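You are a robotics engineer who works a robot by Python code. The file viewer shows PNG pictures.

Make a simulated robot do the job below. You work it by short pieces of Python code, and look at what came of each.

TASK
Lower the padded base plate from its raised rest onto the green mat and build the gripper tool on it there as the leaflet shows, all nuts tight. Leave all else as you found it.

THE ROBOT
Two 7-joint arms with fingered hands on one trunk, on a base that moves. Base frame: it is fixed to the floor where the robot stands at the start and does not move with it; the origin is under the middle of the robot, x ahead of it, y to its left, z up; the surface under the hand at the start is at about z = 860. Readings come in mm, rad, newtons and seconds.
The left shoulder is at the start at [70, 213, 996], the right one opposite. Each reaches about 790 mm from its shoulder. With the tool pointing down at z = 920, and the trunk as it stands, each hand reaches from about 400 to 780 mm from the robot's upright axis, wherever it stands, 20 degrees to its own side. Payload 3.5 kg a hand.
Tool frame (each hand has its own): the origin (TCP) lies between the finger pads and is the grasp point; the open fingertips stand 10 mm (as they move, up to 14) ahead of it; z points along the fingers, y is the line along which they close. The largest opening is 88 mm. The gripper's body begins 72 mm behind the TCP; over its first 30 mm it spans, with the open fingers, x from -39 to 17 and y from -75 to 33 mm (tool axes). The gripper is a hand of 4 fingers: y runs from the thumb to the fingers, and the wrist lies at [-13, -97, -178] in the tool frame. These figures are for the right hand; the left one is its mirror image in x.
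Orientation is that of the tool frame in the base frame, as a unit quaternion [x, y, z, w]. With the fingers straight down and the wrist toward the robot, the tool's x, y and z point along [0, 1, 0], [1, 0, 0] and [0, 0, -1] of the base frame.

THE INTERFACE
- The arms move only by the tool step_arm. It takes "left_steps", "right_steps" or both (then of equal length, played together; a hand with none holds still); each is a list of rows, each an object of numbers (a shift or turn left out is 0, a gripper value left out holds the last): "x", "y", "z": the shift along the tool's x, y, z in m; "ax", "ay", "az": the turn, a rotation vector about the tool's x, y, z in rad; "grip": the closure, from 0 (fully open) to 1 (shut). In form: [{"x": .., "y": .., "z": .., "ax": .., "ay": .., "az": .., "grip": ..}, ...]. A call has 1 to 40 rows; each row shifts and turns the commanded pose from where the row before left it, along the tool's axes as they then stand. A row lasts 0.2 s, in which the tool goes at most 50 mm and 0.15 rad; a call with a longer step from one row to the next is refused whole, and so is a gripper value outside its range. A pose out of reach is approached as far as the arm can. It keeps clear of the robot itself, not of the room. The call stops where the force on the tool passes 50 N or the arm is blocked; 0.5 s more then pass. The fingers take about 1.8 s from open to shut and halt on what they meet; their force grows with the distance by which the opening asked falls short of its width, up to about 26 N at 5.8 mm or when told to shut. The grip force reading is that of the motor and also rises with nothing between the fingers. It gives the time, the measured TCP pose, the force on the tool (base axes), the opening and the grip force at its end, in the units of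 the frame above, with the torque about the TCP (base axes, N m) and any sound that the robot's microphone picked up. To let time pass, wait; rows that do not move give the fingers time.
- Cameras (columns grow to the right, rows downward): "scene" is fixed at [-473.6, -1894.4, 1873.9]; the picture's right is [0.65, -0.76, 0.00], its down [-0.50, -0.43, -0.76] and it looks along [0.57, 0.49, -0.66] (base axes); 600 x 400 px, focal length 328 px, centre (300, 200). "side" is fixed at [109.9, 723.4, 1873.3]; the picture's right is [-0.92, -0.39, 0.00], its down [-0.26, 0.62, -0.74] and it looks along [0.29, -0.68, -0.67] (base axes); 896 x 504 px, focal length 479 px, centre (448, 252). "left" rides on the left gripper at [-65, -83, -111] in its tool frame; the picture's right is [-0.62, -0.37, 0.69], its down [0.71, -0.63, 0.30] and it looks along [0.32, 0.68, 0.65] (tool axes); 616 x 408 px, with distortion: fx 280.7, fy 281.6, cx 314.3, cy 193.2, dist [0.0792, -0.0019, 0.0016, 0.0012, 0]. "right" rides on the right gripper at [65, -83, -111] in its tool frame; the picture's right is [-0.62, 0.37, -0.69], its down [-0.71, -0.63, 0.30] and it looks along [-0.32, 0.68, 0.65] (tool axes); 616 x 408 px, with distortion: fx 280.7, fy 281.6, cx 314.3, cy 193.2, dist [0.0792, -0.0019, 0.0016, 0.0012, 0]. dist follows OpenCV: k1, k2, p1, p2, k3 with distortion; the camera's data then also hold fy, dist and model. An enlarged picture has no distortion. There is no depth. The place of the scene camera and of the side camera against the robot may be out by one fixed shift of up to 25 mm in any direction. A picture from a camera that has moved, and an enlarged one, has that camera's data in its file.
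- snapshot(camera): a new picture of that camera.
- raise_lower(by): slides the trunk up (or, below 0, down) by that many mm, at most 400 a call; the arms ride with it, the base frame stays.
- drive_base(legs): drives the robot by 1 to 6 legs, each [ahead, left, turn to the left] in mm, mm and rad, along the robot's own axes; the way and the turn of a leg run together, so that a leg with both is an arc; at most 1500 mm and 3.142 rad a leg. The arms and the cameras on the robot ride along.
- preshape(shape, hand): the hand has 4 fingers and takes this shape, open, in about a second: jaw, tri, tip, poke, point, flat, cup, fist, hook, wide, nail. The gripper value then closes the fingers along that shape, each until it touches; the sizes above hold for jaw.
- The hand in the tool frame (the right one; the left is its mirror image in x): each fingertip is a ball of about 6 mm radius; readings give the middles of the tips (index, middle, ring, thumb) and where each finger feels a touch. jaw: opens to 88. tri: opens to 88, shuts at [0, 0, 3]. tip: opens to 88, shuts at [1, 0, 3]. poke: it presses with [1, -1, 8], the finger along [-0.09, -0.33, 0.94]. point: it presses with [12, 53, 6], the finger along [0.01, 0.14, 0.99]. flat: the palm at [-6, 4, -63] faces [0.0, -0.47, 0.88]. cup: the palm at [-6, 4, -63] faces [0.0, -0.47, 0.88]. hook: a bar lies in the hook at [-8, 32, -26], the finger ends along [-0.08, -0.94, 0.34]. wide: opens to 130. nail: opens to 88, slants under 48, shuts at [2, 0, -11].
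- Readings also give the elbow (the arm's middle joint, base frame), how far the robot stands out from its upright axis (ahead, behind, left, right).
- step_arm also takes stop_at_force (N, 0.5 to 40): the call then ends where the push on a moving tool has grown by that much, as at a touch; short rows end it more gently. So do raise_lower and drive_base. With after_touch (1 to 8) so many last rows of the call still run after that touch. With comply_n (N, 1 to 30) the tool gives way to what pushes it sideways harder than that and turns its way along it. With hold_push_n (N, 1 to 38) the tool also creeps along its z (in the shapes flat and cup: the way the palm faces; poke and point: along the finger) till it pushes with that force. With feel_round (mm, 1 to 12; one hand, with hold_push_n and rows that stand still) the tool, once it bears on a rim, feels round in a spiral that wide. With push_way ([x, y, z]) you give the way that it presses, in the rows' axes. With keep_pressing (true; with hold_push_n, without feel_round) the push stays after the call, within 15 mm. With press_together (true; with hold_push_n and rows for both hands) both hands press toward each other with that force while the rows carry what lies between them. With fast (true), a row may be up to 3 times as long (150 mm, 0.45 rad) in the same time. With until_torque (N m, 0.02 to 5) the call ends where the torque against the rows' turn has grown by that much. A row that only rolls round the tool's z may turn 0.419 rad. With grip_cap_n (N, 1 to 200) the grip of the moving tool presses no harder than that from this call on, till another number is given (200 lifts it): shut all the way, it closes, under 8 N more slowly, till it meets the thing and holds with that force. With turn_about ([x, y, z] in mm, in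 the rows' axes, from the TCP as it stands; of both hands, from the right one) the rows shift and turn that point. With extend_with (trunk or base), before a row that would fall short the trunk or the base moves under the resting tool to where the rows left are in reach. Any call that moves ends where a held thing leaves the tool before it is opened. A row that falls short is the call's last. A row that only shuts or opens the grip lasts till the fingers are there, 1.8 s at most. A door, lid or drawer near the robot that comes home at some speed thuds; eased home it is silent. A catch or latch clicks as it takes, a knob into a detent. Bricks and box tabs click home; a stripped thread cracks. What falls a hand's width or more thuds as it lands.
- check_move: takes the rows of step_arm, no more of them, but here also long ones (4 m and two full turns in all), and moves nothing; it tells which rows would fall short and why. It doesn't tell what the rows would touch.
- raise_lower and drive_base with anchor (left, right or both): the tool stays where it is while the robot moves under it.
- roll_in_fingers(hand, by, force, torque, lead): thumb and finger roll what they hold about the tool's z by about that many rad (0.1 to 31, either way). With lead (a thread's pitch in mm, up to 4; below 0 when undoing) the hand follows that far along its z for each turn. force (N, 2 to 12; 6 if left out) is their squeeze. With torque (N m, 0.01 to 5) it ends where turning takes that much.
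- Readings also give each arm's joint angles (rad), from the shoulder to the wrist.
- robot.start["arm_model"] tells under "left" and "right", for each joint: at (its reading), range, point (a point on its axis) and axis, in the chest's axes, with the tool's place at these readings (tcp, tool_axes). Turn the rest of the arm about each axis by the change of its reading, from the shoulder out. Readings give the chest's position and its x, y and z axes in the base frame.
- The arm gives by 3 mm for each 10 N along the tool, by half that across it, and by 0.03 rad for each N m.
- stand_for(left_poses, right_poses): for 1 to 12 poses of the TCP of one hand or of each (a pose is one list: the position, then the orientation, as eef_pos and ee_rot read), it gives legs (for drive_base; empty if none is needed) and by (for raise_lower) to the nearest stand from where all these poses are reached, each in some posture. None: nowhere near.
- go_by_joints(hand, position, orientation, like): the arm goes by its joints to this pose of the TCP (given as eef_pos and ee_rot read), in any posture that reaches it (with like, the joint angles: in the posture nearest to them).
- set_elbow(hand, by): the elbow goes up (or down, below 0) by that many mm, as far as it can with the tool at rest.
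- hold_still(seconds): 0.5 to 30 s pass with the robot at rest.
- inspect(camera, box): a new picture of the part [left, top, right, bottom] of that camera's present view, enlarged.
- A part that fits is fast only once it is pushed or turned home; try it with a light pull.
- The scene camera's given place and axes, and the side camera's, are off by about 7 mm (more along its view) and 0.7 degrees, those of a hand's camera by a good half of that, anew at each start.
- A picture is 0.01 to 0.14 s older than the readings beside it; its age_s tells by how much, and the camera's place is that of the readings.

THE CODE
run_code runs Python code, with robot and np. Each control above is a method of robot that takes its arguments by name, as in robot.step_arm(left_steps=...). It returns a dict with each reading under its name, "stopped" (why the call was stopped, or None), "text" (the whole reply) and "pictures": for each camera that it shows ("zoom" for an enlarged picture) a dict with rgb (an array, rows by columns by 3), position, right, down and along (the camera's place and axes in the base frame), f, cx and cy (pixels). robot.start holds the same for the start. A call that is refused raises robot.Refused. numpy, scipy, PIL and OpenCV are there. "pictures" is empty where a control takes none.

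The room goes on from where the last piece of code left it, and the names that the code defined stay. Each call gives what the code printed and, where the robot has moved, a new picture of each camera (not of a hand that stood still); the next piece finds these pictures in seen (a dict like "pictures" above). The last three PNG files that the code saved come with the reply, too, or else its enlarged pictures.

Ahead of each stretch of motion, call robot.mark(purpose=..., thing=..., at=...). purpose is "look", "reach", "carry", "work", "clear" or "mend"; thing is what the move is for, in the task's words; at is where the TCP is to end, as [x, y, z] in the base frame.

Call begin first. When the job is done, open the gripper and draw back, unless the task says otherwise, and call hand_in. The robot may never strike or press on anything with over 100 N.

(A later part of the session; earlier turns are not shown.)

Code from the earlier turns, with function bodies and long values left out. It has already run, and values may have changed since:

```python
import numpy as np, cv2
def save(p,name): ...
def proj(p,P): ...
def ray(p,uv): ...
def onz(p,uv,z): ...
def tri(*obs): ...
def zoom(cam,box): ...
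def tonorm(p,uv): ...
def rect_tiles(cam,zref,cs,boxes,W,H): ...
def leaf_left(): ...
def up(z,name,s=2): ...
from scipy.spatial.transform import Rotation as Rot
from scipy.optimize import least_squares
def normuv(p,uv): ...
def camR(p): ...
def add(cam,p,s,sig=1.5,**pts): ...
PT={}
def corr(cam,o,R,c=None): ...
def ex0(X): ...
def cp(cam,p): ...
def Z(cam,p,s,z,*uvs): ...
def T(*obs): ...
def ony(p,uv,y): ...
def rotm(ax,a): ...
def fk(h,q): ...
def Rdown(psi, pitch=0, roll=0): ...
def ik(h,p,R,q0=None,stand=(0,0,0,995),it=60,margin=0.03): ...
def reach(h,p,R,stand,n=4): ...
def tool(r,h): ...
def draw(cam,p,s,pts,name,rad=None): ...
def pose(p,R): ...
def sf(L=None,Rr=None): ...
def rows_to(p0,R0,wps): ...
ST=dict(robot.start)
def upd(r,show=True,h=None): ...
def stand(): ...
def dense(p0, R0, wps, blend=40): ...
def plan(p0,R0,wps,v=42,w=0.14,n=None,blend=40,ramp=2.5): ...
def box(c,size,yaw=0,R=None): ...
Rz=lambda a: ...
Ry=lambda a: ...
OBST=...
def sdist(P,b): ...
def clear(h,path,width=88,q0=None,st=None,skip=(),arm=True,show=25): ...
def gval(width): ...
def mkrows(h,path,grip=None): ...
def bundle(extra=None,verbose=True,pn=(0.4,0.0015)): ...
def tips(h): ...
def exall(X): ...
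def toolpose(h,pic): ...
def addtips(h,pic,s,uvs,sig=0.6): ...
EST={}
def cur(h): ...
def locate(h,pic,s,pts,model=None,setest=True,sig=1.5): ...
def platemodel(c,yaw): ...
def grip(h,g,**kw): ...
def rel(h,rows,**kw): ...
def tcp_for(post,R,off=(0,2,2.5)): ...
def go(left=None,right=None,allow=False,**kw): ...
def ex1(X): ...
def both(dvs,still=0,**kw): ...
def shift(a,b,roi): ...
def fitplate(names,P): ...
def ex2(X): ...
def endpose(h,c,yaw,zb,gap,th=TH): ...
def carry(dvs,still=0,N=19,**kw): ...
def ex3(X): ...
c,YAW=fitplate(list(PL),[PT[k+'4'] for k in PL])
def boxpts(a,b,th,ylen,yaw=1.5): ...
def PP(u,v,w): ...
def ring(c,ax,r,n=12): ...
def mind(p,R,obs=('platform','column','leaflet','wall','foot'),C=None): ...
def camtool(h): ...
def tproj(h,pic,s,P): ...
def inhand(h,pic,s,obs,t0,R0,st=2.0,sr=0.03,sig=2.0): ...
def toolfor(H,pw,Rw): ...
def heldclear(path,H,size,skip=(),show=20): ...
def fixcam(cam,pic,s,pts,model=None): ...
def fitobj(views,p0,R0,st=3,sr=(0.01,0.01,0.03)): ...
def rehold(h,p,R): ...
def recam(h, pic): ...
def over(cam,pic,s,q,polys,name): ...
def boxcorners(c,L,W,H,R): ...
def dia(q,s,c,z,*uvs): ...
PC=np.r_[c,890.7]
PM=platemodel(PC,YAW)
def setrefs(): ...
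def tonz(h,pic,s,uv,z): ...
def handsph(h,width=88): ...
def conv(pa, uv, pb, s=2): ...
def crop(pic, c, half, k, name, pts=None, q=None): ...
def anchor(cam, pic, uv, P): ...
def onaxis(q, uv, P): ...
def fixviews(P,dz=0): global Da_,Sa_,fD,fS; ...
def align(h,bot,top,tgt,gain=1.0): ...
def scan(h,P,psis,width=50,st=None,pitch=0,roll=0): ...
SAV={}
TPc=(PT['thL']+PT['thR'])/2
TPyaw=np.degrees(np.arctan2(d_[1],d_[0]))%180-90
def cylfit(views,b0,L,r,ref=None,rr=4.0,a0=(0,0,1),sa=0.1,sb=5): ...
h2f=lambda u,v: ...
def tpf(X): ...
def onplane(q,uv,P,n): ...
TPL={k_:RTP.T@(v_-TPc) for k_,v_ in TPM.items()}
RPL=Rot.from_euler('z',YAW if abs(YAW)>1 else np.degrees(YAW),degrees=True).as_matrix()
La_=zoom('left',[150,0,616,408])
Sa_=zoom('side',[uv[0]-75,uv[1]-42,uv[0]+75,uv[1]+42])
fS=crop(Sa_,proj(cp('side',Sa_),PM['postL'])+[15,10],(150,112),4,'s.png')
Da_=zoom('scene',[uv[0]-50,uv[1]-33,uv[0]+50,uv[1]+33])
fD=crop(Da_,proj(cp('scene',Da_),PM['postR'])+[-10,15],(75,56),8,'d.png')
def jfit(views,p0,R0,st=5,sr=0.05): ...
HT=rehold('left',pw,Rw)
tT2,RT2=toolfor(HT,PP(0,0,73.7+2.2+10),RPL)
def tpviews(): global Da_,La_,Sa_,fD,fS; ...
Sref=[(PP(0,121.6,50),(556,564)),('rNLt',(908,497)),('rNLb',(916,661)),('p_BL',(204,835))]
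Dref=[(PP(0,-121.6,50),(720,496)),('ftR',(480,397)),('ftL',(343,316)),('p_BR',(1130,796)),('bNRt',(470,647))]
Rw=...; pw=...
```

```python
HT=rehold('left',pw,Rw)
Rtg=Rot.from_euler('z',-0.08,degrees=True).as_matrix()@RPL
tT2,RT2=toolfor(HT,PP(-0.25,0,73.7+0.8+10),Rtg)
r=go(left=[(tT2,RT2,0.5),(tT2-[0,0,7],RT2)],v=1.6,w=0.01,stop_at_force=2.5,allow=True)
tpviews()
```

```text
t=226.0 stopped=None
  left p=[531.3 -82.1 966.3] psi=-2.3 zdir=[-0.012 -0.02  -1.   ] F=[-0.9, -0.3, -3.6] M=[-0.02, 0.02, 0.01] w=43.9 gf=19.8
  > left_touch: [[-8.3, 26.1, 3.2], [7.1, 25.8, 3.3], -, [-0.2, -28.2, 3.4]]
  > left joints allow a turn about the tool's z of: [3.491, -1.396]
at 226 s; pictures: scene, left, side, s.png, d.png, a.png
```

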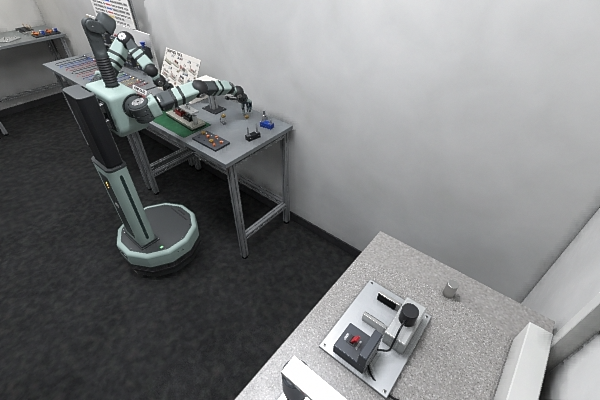

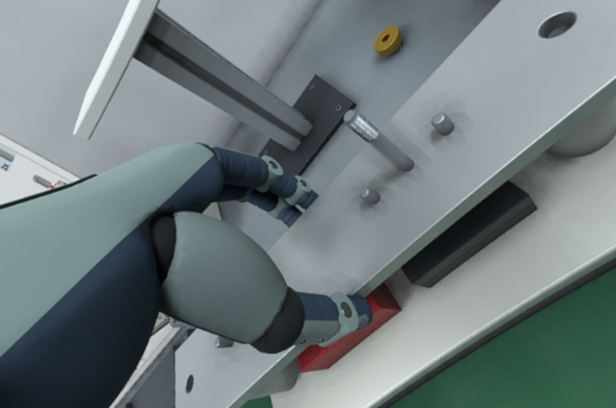

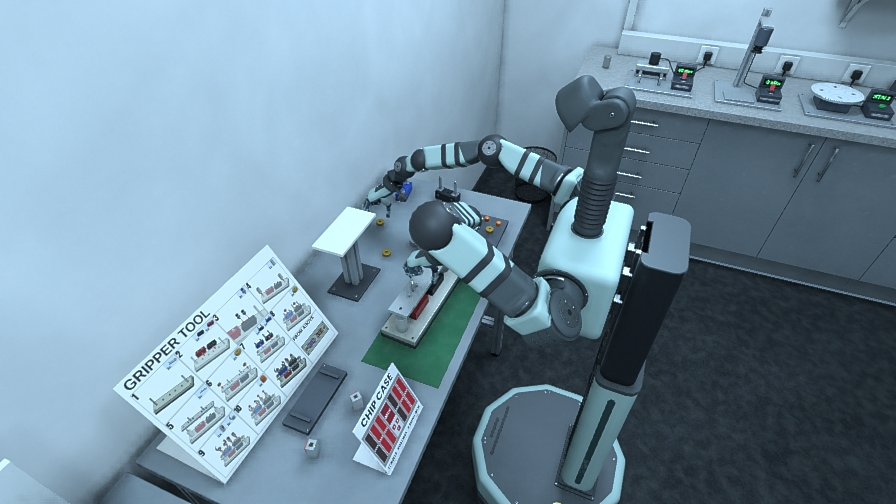

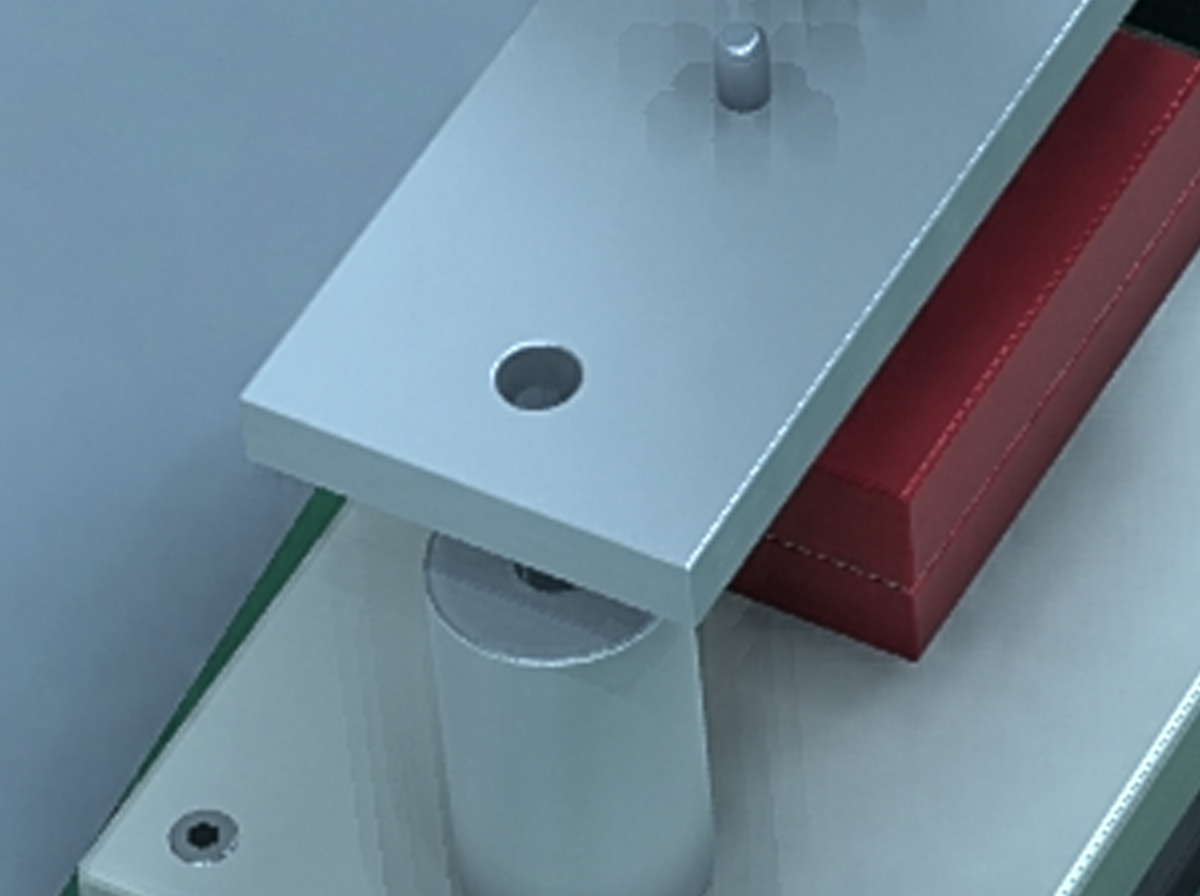

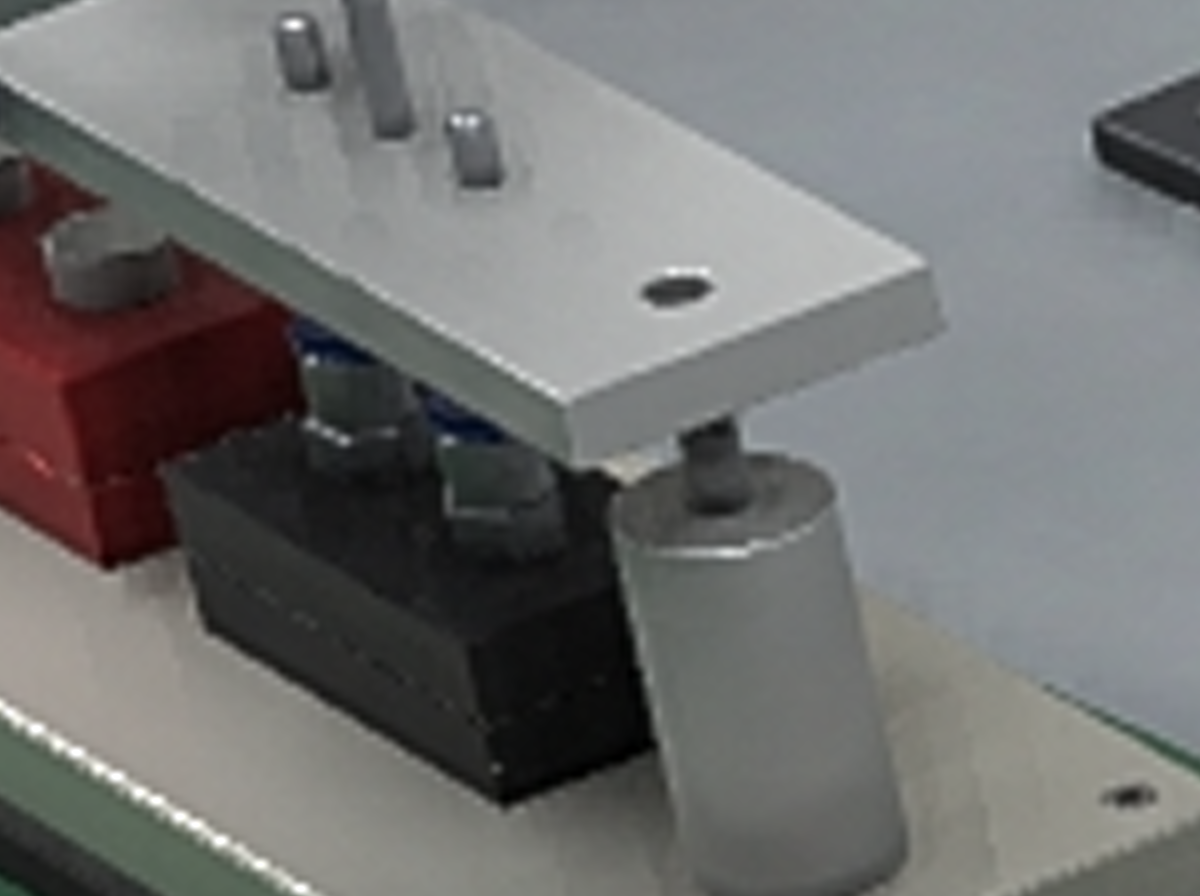

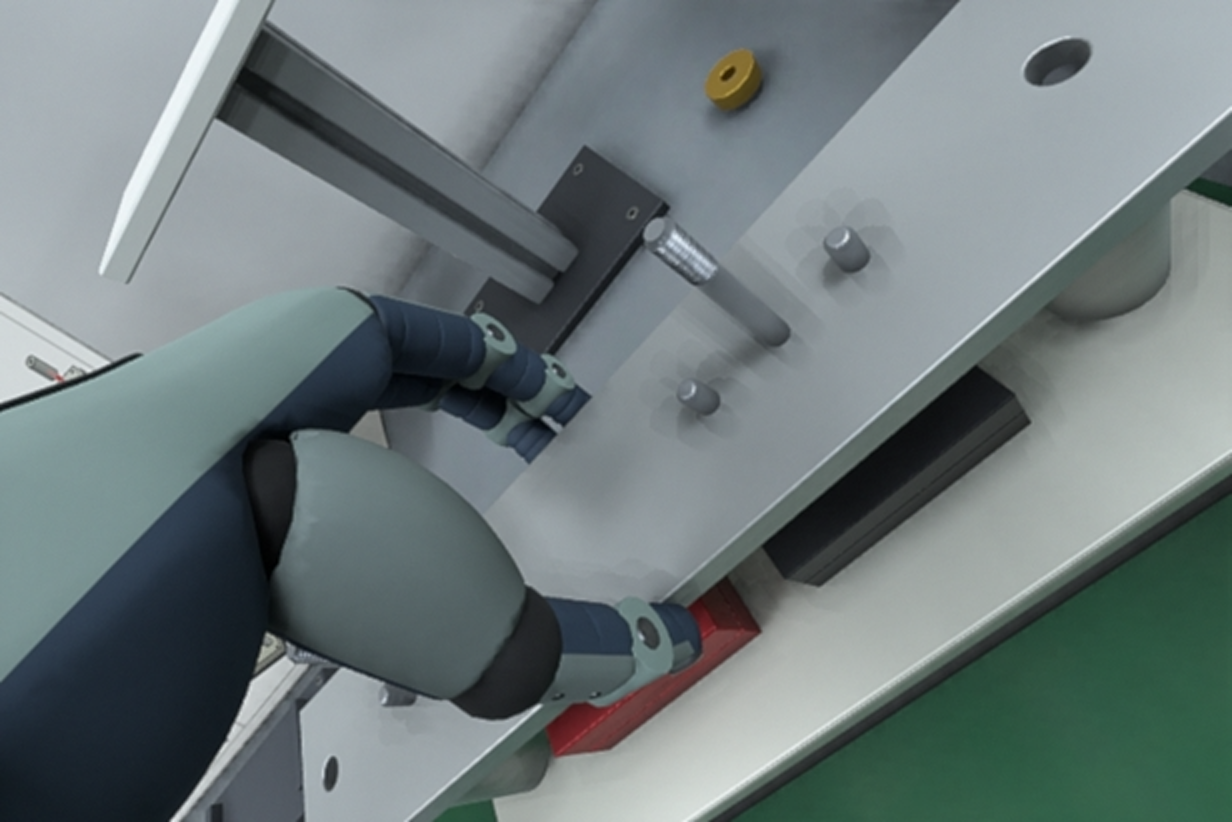

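```python
r=go(left=[(tT2-[0,0,27],RT2)],v=3.5,stop_at_force=7,allow=True)
tpviews()
```

```text
t=228.0 stopped=None
  left p=[530.5 -82.4 948.2] psi=-2.3 zdir=[-0.009 -0.02  -1.   ] F=[-0.5, 1.2, 0.9] M=[-0.01, -0.07, -0.03] w=43.6 gf=20.2
  > left_touch: [[-8.2, 25.6, 2.7], [6.7, 26.7, 4.0], -, [-1.4, -26.4, 3.2]]
  > left joints allow a turn about the tool's z of: [3.491, -1.396]
at 228 s; pictures: scene, left, side, s.png, d.png, a.png
```

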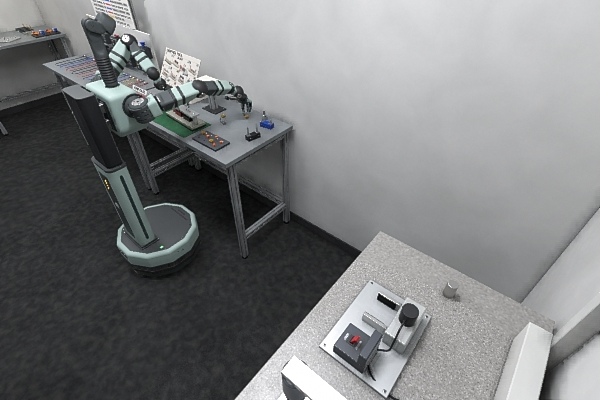

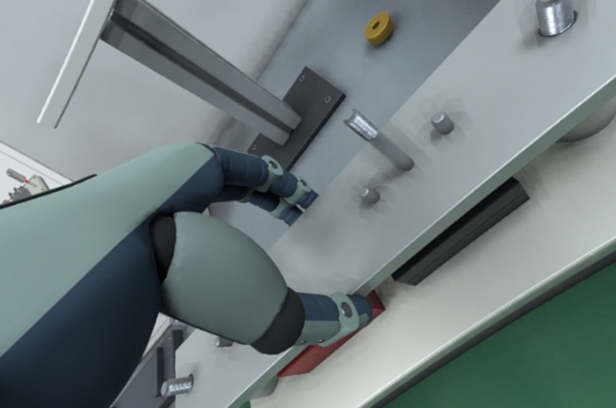

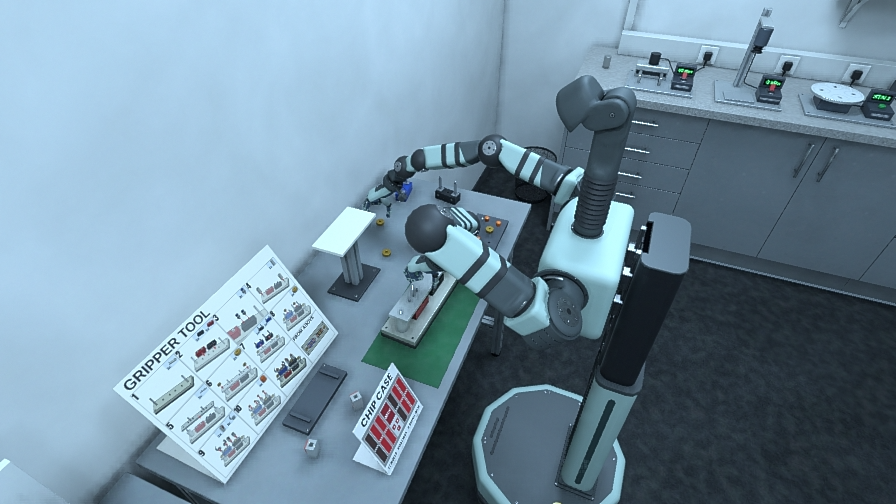

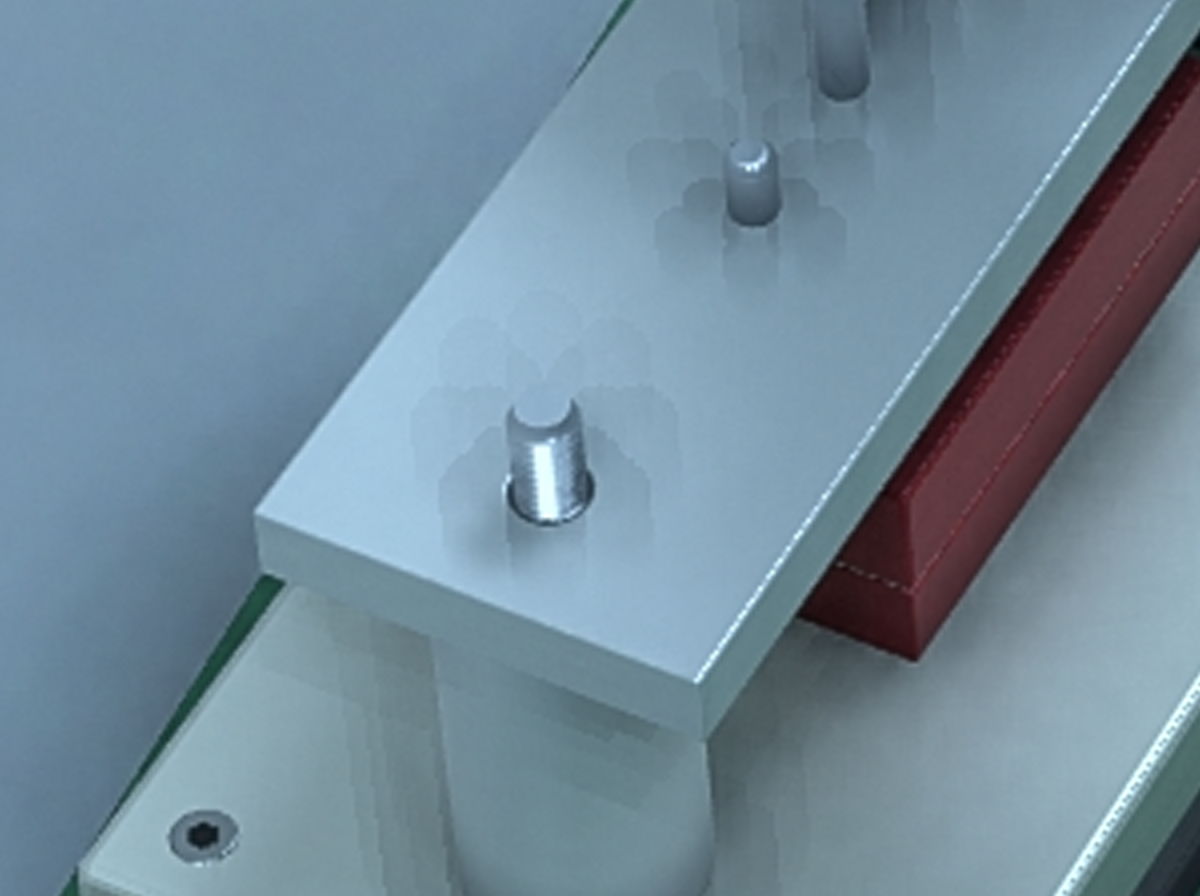

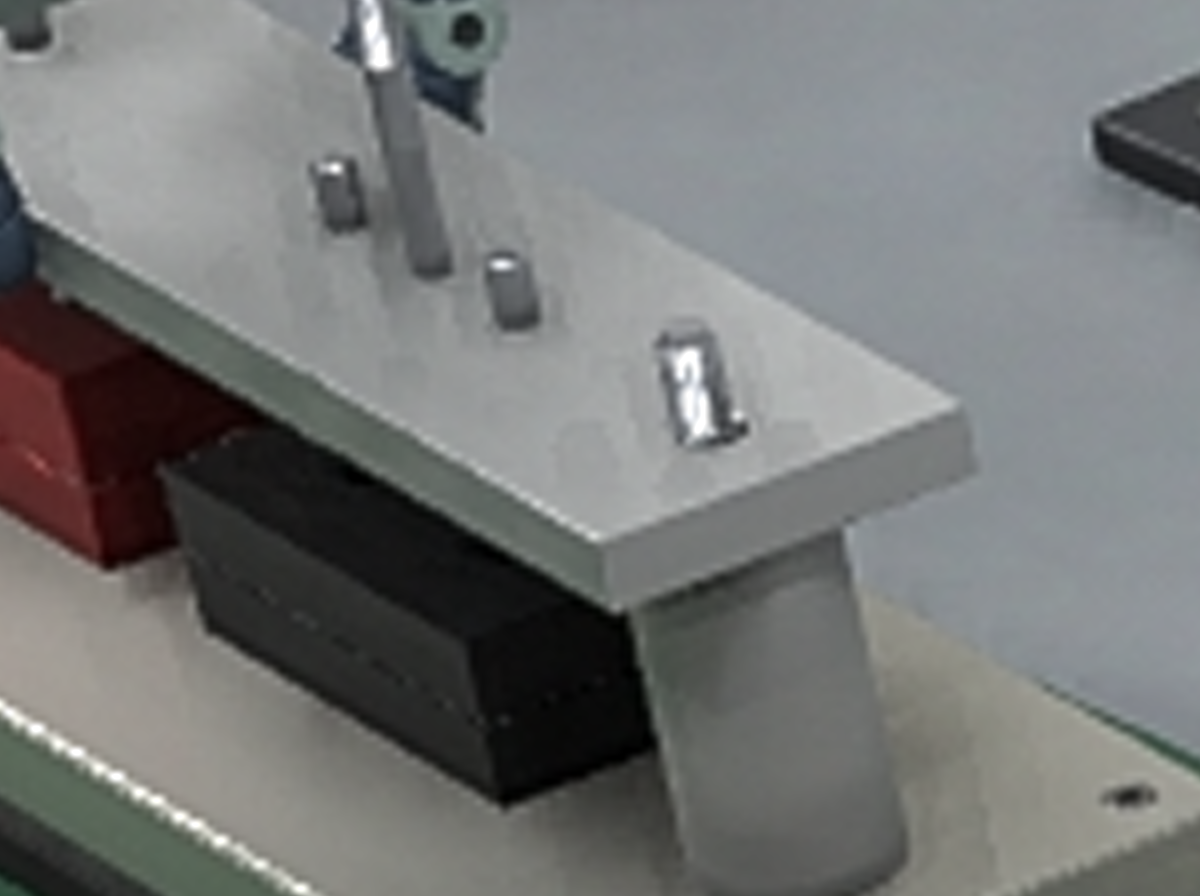

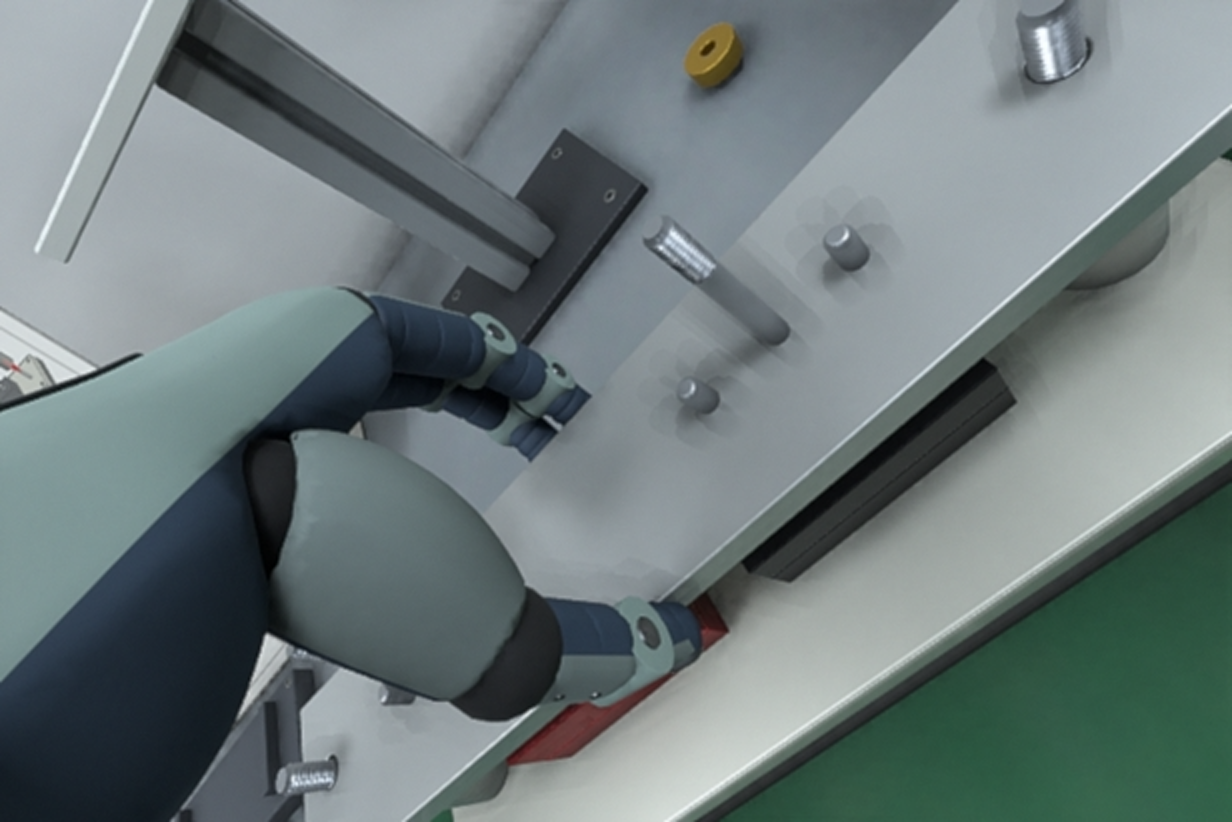

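```python
pw,Rw=jfit([(cp('side',Sa_),fS,[(TPL['thL'],(549,490)),((26.7,137.6,0),(255,513)),((-26.7,137.6,0),(698,683)),(TPL['dA'],(750,154))],Sref+[('postL',(543,408))],0.25,1,0.0005),
 (cp('scene',Da_),fD,[((26.7,-137.6,0),(960,402)),((-26.7,-137.6,0),(599,543)),(TPL['dD'],(506,260))],Dref[1:2][:0]+[('p_BR',(1130,796)),('bNRt',(470,647)),('postR',(684,331))],0.4,1,0.0005),
 (recam('left',La_),h2f,[(TPL['thR'],(1056,59)),(TPL['tsR'],(655,232)),(TPL['dC'],(688,388)),(TPL['dD'],(837,237))],[('bNRt',(997,372)),('bNRb',(1016,402)),('bNLt',(750,573)),('bNLb',(790,581)),('rNRb',(729,630)),('rNLt',(508,765)),('rNLb',(566,757)),('f_BR',(557,152)),('f_FR',(609,195)),('postL',(283,779))],0.35,2,0.004)],
 PP(0,0,60),RPL)
TOPp,TOPR=pw,Rw
OBST.pop('topplate'); OBST['stand']=box(TPc*[1,1,0]+[0,0,872],(68,170,23),TPyaw)
OBST['top']=box(PP(0,0,55),(54,276,10),YAW); OBST['studL']=box(PP(0,58,81),(6,6,42),YAW); OBST['studR']=box(PP(0,-58,81),(6,6,42),YAW)
for nme,P,ps in (('g1',[539,263,897],(-122,-32,58)),('g2',[566,396,897],(-75,15,105)),('postA',PP(0,-27,135),(-92.6,-2.6,87.4)),('postB',PP(0,-89,135),(-92.6,-2.6,87.4))):
    print(nme); scan('left',P,ps,width=40)
```

```text
view 0 [ 0.2  0.2 -0.1 -0.1  0.   0.  -0.1  0.1  0.  -0.9 -0.1  0.7  0.3 -0.
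 -0.   0.1 -0.2 -0. ] shift [-0.1 -0.   0. ] [ 0.01  0.   -0.01]
   view 1 [ 0.3  0.2 -0.1 -0.1 -0.2 -0.1  0.1  0.3 -0.5 -0.1  0.4 -0.1] shift [-0.1 -0.1 -0.1] [-0.    0.01  0.  ]
   view 2 [ 0.3  0.2  0.5 -0.2 -0.7 -0.   0.  -0.3 -0.2 -0.5 -0.   0.4 -0.5  0.2
 -0.3  0.6  0.2  0.1  0.3 -0.   1.5 -0.2 -0.3  0.2  0.1 -0.1 -0.8 -0.5] shift [ 1.4 -1.2  1.8] [-0.   -0.02  0.24]
obj in plate frame [-0.12 -0.28 60.1 ] rot vs R0 (world axes) deg [ 0.05  0.21 -0.03] sd [0.19 0.29 0.27] [0.16 0.4  0.11]
g1
  psi -122 err 0.0 d 488 [ 2.16  0.68  0.11  1.28  0.48 -1.34 -2.97] {'g1': 0}
  psi -32 err 0.0 d 408 [ 2.5   1.56  0.58  1.88  0.89 -0.14 -1.78] {'card': -3, 'cardback': -3, 'g1': 3}
  psi 58 err 0.0 d 336 [2.31 0.83 0.5  2.11 1.25 0.39 0.54] {'card': -5, 'cardback': -4, 'g1': 0}
g2
  psi -75 err 0.0 d 558 [ 1.86  0.93  0.44  0.65  0.69 -1.43 -2.69] {'g2': 3, 'stand': 19}
  psi 15 err 0.0 d 449 [ 2.61  1.55  0.47  1.66  0.89  0.2  -1.28] {'card': 10, 'cardback': 11, 'g2': 3}
  psi 105 err 0.0 d 475 [ 2.08  0.68  0.4   1.32  1.32 -0.1   0.71] {'g2': 2}
postA
  psi -92.6 err 0.0 d 349 [ 2.22  0.54  1.07  1.89  0.52 -0.57 -1.52] {}
  psi -2.6 err 0.0 d 266 [2.44 0.17 1.17 2.17 1.12 0.02 0.34] {}
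  psi 87.4 err 20.7 d 368 [ 2.46 -0.37  0.91  1.54  1.44 -0.89  1.31] {}
postB
  psi -92.6 err 0.0 d 353 [ 2.18  0.37  1.13  1.81  0.49 -0.52 -1.41] {}
  psi -2.6 err 0.0 d 290 [ 2.43 -0.03  1.22  2.    1.13 -0.04  0.39] {}
  psi 87.4 err 56.7 d 368 [ 2.44 -0.37  1.02  1.52  1.44 -0.86  1.4 ] {}
at 228 s; pictures: none, as the robot has not moved
```

```python
EST.pop('left',None); pl,Rl=cur('left')
WL_=[(pl+[0,0,72],Rdown(0),20),(np.array([560,170,1040.]),Rdown(50),80),(np.array([566,392,965.]),Rdown(105))]
path=plan(pl,Rl,WL_); print(len(path)); clear('left',path,68)
robot.mark(purpose='clear',thing='top plate',at=[566,392,965])
grip('left',gval(68))
r=go(left=WL_,gl=lambda u: gval(68) if u<1 else gval(42))
robot.mark(purpose='reach',thing='first big nut',at=[float(x) for x in PT['n2']+[0,0,-2]])
r=upd(robot.preshape(shape='tip',hand='right'),True,'right')
Ra_=zoom('right',[190,190,370,310]); up(Ra_,'a.png')
print(PT['n2'],proj(recam('right',Ra_),PT['n2'])*2)
uv=proj(cp('scene',robot.snapshot(camera='scene')['pictures']['scene']),PT['n2']); Da_=zoom('scene',[uv[0]-50,uv[1]-33,uv[0]+50,uv[1]+33]); fD=crop(Da_,proj(cp('scene',Da_),PT['n2']),(50,33),12,'d.png')
```

```text
17
left ikerr 0.1 {'top': (11, 'tip', 0)}
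t=230.3 stopped=None
  left p=[531.5 -84.1 948.7] psi=-2.3 zdir=[-0.01  -0.021 -1.   ] F=[0.3, 0.0, -0.3] M=[-0.01, -0.03, -0.01] w=70.5 gf=0.1
  > left_mean force: [0.21, 0.22, -0.85]
  > right_mean force: [-0.1, -0.04, 0.09]
  > left joints allow a turn about the tool's z of: [3.491, -1.396]
  tips [[-6.9, 40.3, 4.4], [6.7, 40.3, 3.0], [20.5, -6.1, -47.1], [0.0, -41.7, 3.1]]
t=234.9 stopped=None
  left p=[566.8 392.8 959.7] psi=104.9 zdir=[ 0.001 -0.004 -1.   ] F=[0.4, -0.6, -0.5] M=[0.0, 0.0, -0.02] w=41.6 gf=0.0
  > left joints allow a turn about the tool's z of: [3.665, -0.524]
  est reset [ 0.8  0.8 -5.3]
t=235.8 stopped=None
  right p=[ 820.4 -344.9  899.8] psi=20.3 zdir=[-0.002  0.001 -1.   ] F=[-0.6, -0.4, -0.3] M=[0.0, -0.01, 0.03] w=81.6 gf=0.0
[ 818.15363105 -344.18268372  874.9936654 ] [557.81264959 443.82998411]
at 238 s; pictures: scene, right, left, side, a.png, d.png
```

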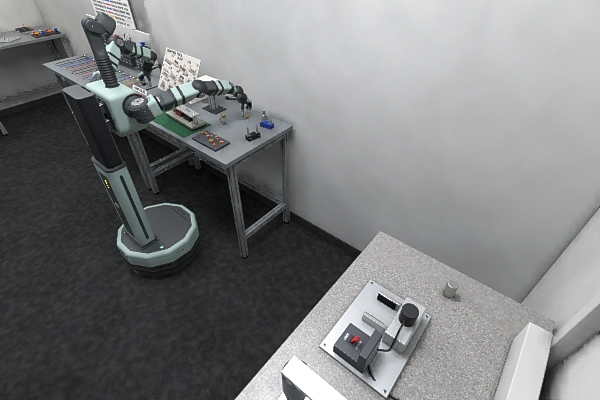

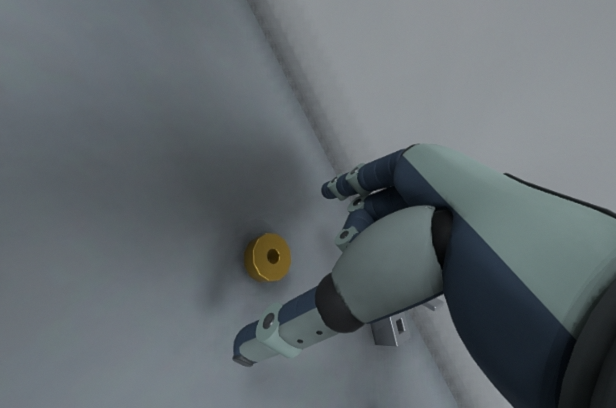

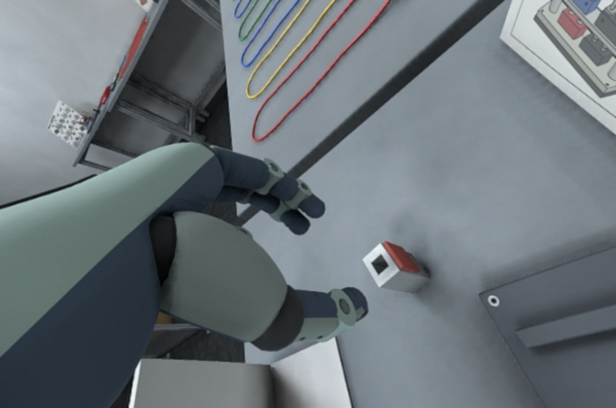

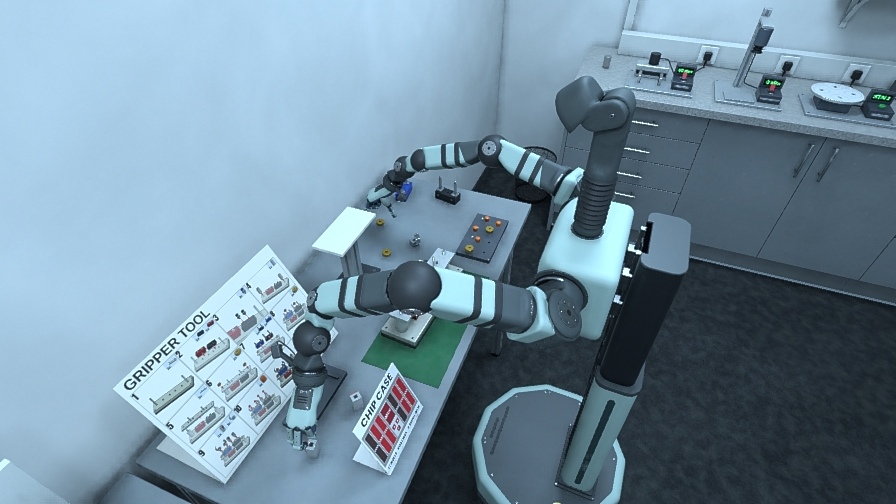

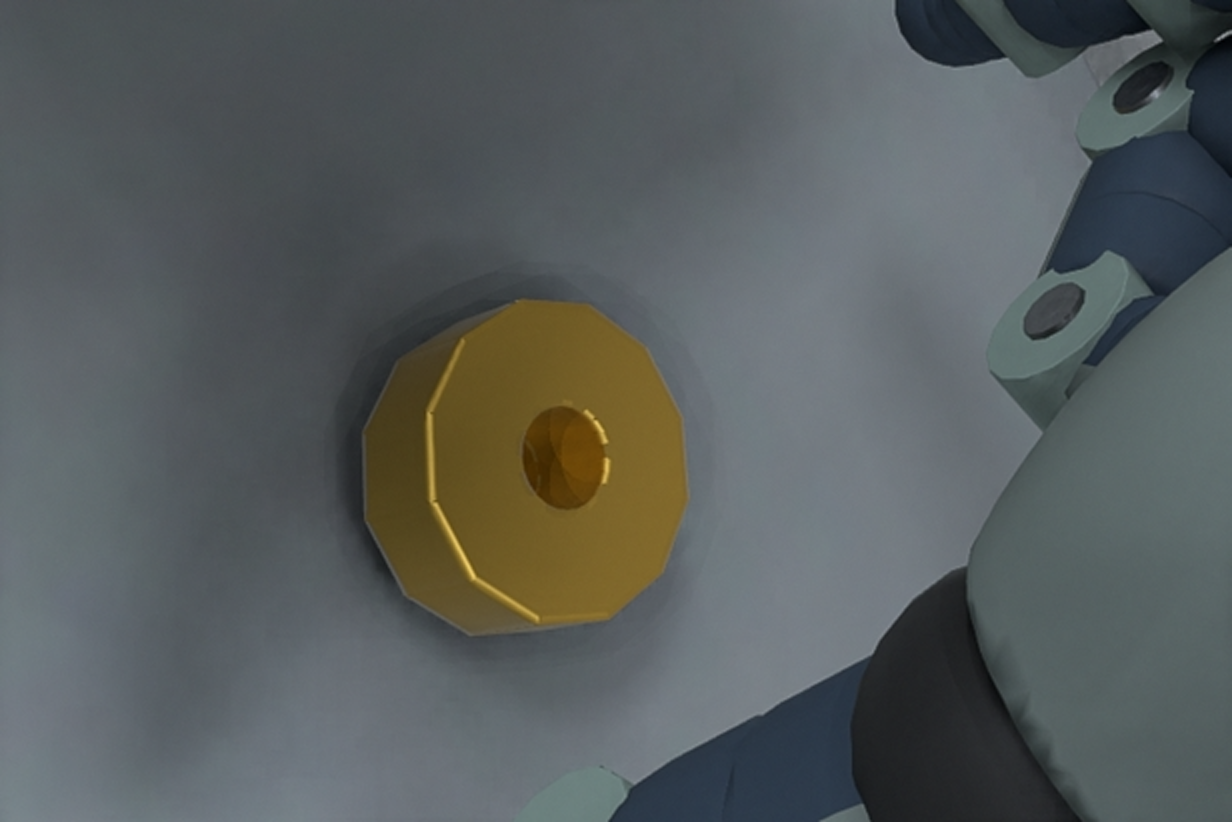

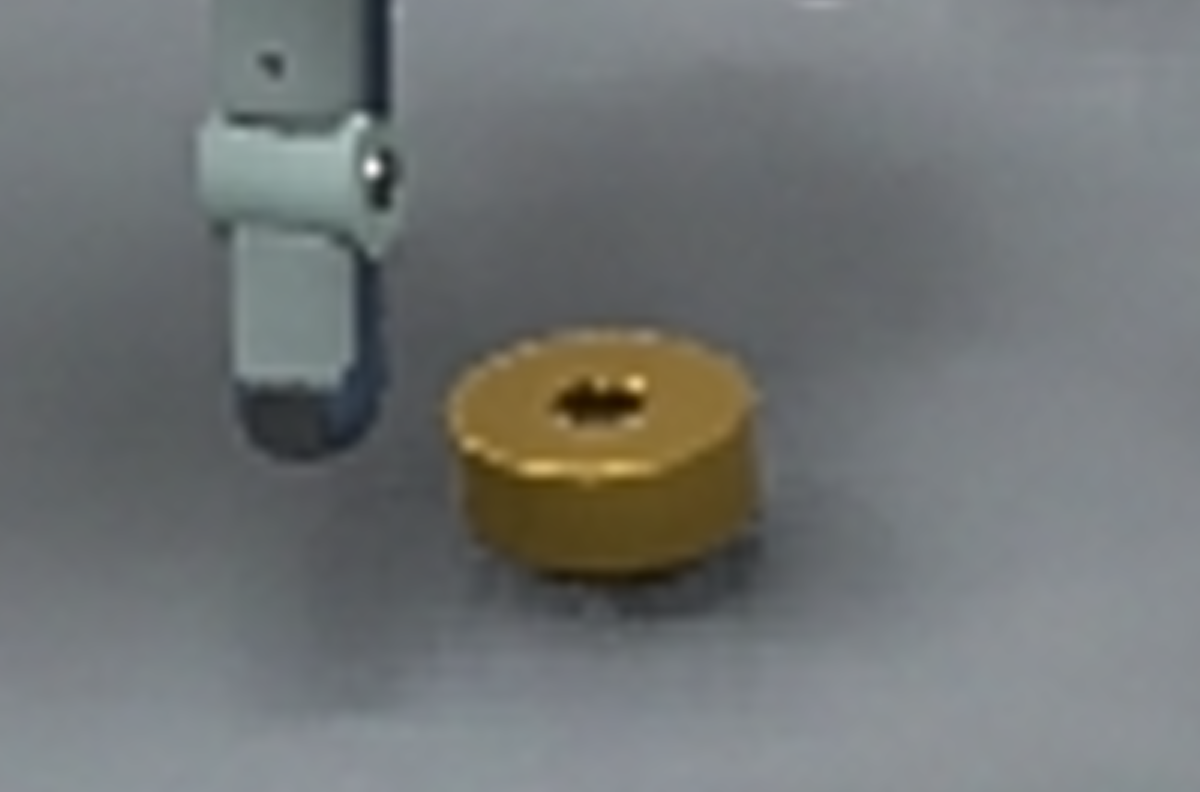

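```python
qq=locate('right',Ra_,2,{'n2':(565,457)})
V=np.array([onz(qq,np.array(uv)/2,875.0) for uv in [(462,340),(430,412),(433,501),(473,578),(540,621),(607,620),(663,574),(688,495),(682,412),(648,347),(589,305),(520,299)]])
c=V.mean(0); ang=np.degrees(np.arctan2(V[:,1]-c[1],V[:,0]-c[0])); print(c.round(1),np.linalg.norm(V-c,axis=1).round(1),(ang%30).round(1))
print(onaxis(qq,np.array([364,433])/2,V[1]),onaxis(qq,np.array([366,520])/2,V[2]),onaxis(qq,np.array([405,595])/2,V[3]))
print('bore',np.linalg.norm(onz(qq,np.array([560,406])/2,875)-onz(qq,np.array([570,510])/2,875)))
print(ST['left_elbow'],ST['left_joint angles'])
scan('right',PP(0,-121.6,85),(20,40,60,80),width=35); scan('right',PP(0,121.6,85),(40,60,80,100),width=35); scan('right',[726.4,-219,873],(20,40,60,80),width=40)
```

```text
right shift [ 0.1  0.4 -0. ] [ 0. -0.  0.] res 0.0 tool [ 819.7 -343.4  900.6] reading [820.4, -344.9, 899.8]
[ 818.1 -344.1  875. ] [13.7 13.6 13.7 13.7 13.7 14.  14.  13.7 13.9 13.9 13.7 13.9] [15.5 14.6 14.6 14.3 15.  13.6 13.7 15.3 16.3 14.1 14.5 15.4]
[ 808.54 -334.45  864.89] [ 804.91 -340.64  864.86] [ 804.76 -347.73  864.92]
bore 8.741975159020102
[379.1, 229.1, 1294.6] [2.302, 0.534, 0.131, 1.401, 1.208, -0.328, 0.73]
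  psi 20 err 0.0 d 248 [ 2.46  0.4   0.85  2.36  0.74  0.26 -0.11] {'pR': 14, 'top': 16}
  psi 40 err 0.0 d 269 [ 2.45  0.56  0.76  2.31  0.51  0.15 -0.64] {'pR': 13, 'top': 16}
  psi 60 err 0.0 d 296 [ 2.43  0.61  0.69  2.22  0.34 -0.09 -1.06] {'pR': 13, 'top': 16}
  psi 80 err 0.0 d 323 [ 2.41  0.59  0.63  2.09  0.21 -0.36 -1.38] {'pR': 14, 'top': 16}
  psi 40 err 0.0 d 344 [ 2.27 -0.21  1.09  1.7   0.67  0.02 -0.25] {'pL': 13, 'top': 16}
  psi 60 err 0.0 d 353 [ 2.23 -0.12  1.03  1.68  0.43 -0.09 -0.64] {'pL': 13, 'top': 16}
  psi 80 err 0.0 d 373 [ 2.18 -0.09  0.97  1.59  0.25 -0.31 -0.98] {'pL': 14, 'top': 16}
  psi 100 err 0.0 d 399 [ 2.13 -0.12  0.91  1.43  0.11 -0.59 -1.25] {'pL': 14, 'top': 16}
  psi 20 err 0.0 d 426 [ 1.94  0.27  0.72  1.43  0.44  0.06 -0.66] {'table': 2, 'n1': 2}
  psi 40 err 0.0 d 443 [ 1.92  0.31  0.66  1.35  0.24 -0.18 -0.99] {'table': 2, 'n1': -2}
  psi 60 err 0.0 d 467 [ 1.87  0.3   0.62  1.18  0.08 -0.48 -1.26] {'table': 2, 'n1': 1}
  psi 80 err 0.0 d 494 [ 1.78  0.23  0.58  0.92 -0.05 -0.84 -1.46] {'table': 2, 'n1': 4}
at 238 s; pictures: none, as the robot has not moved
```

```python
RN=Rdown(30); tN=np.r_[c[:2],873.2]-RN@np.array([0.3,0,0])
r=go(right=[(tN+[0,0,14],RN,4),(tN,RN)],v=7,w=0.06,gr=gval(42),stop_at_force=6)
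grip('right',1.0,grip_cap_n=8)
Rb_=zoom('right',[220,185,380,292]); up(Rb_,'a.png')
assert ST['right_grip_width']>18
pt,Rt=cur('right'); RP=Rdown(55); tP=PM['postR']+[0,0,11.7+4]
WR_=[(pt+[-10,3,60],RN,30),(tP+[50,-35,22],RP,30),(tP+[0,0,6],RP,4),(tP,RP)]
path=plan(pt,Rt,WR_,v=30); clear('right',path,28); heldclear(path,(np.array([0,0,11.7]),np.diag([1,-1,-1.])),(28,28,14))
```

```text
t=242.8 stopped=None
  right p=[ 816.3 -344.9  873.8] psi=29.5 zdir=[-0.006 -0.006 -1.   ] F=[0.4, -0.1, -0.7] M=[0.02, 0.02, -0.01] w=41.4 gf=0.1
  > right joints allow a turn about the tool's z of: [1.047, -0.175]
t=244.1 stopped=None
  right p=[ 816.2 -344.8  873.6] psi=29.5 zdir=[-0.006 -0.006 -1.   ] F=[-0.3, -0.5, 0.5] M=[0.01, -0.03, 0.01] w=22.7 gf=4.9
  > left_mean force: [0.06, -0.09, -0.15]
  > right_mean force: [0.24, 0.16, 0.26]
  > right_touch: [[-0.7, 11.9, 2.5], -, -, [-1.1, -14.5, 3.3]]
  > right joints allow a turn about the tool's z of: [1.047, -0.175]
  tips [[-0.2, 15.9, 2.5], [-7.8, -2.6, -41.8], [-20.6, -5.7, -47.8], [0.0, -20.3, 3.0]]
right ikerr 0.1 {'table': (14, 'tip', 0), 'pR': (13, 'tip', 14), 'top': (20, 'tip', 14)}
held {'table': (12, 0), 'pR': (4, 14), 'top': (18, 14)}
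at 244 s; pictures: scene, right, side, a.png
```

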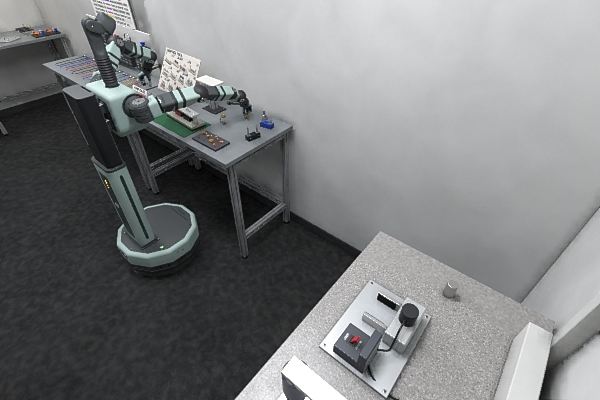

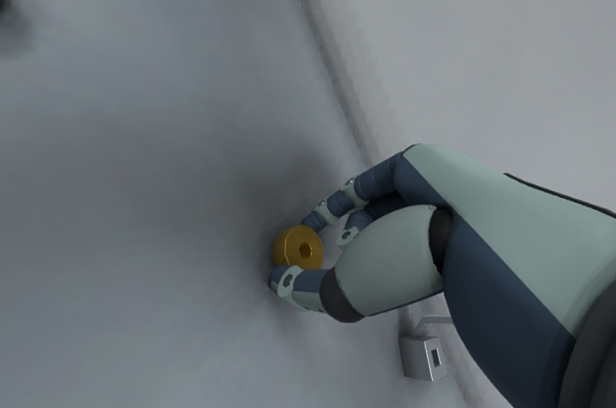

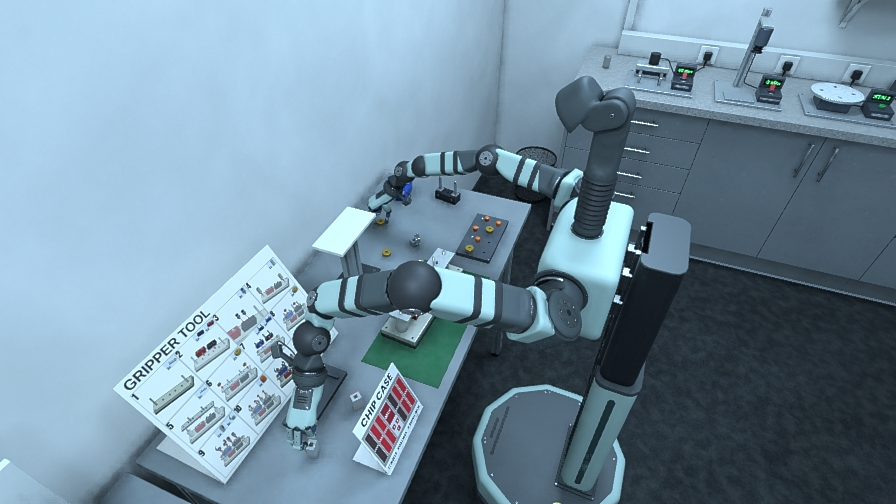

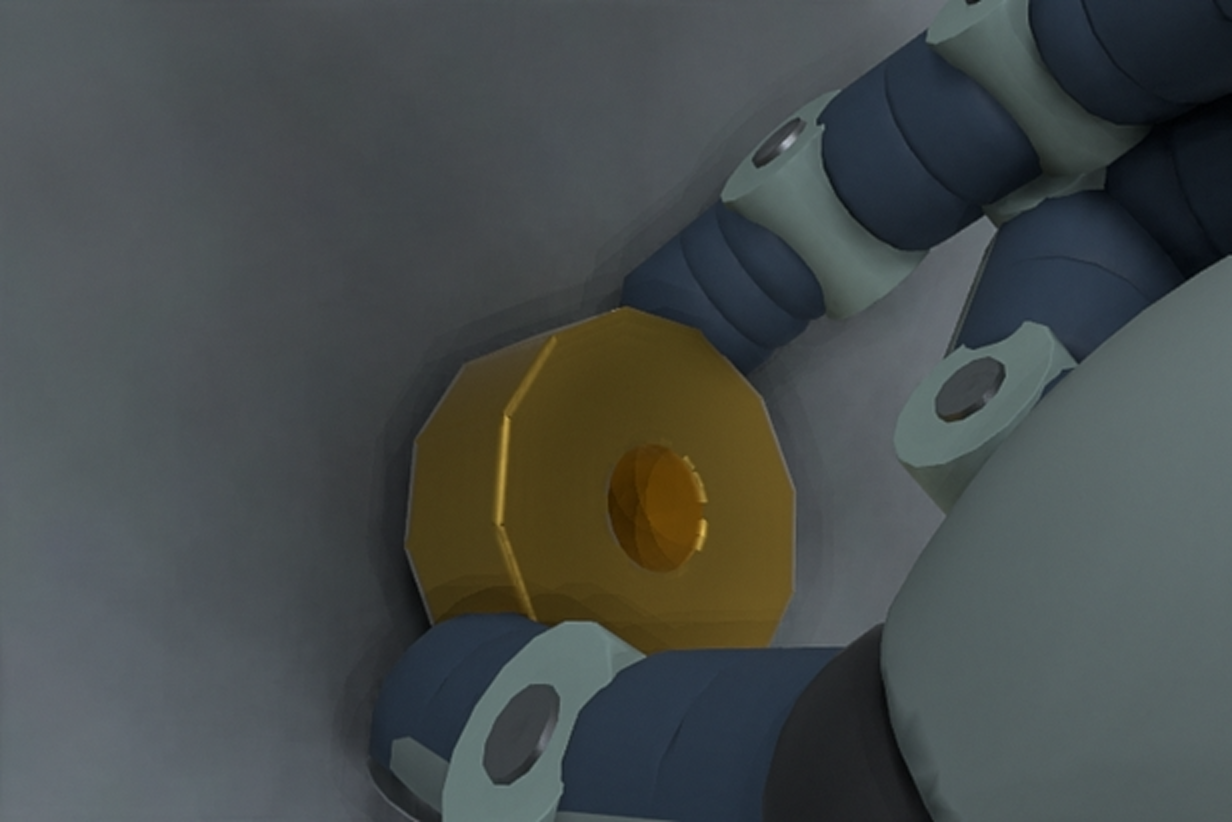

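```python
SAV['h2b']=zoom('right',[370,300,490,390]); SAV['h2b_q']=recam('right',SAV['h2b'])
cN=tonz('right',Rb_,2,(657,508),-1.5); print(cN.round(1))
tP=PM['postR']+[0,0,11.9+4]-RP@np.r_[cN[:2],0]
WR_=[(pt+[-10,3,60],RN,30),(tP+[50,-35,22],RP,30),(tP+[0,0,6],RP,4),(tP,RP)]
robot.mark(purpose='carry',thing='first big nut',at=[float(x) for x in tP-[0,0,6]])
r=go(right=WR_,v=30)
print(ST['right_fingertips'])
fixviews(PM['postR'],8)
Rb_=zoom('right',[220,185,380,292]); up(Rb_,'a.png')
```

```text
[-1.7 -2.4 -1.5]
t=248.1 stopped=None
  right p=[ 526.3 -197.8  980.3] psi=54.5 zdir=[-0.008  0.002 -1.   ] F=[0.6, 0.7, -1.1] M=[0.01, 0.01, -0.02] w=19.9 gf=8.0
  > right_touch: [[-1.6, 11.7, 4.1], -, -, [-2.3, -14.7, 2.2]]
  > right joints allow a turn about the tool's z of: [1.92, -2.443]
[[0.7, 14.7, 2.7], [-7.8, -1.9, -50.2], [-20.7, -2.8, -55.1], [-0.1, -19.1, 2.3]]
at 248 s; pictures: scene, right, side, s.png, d.png, a.png
```

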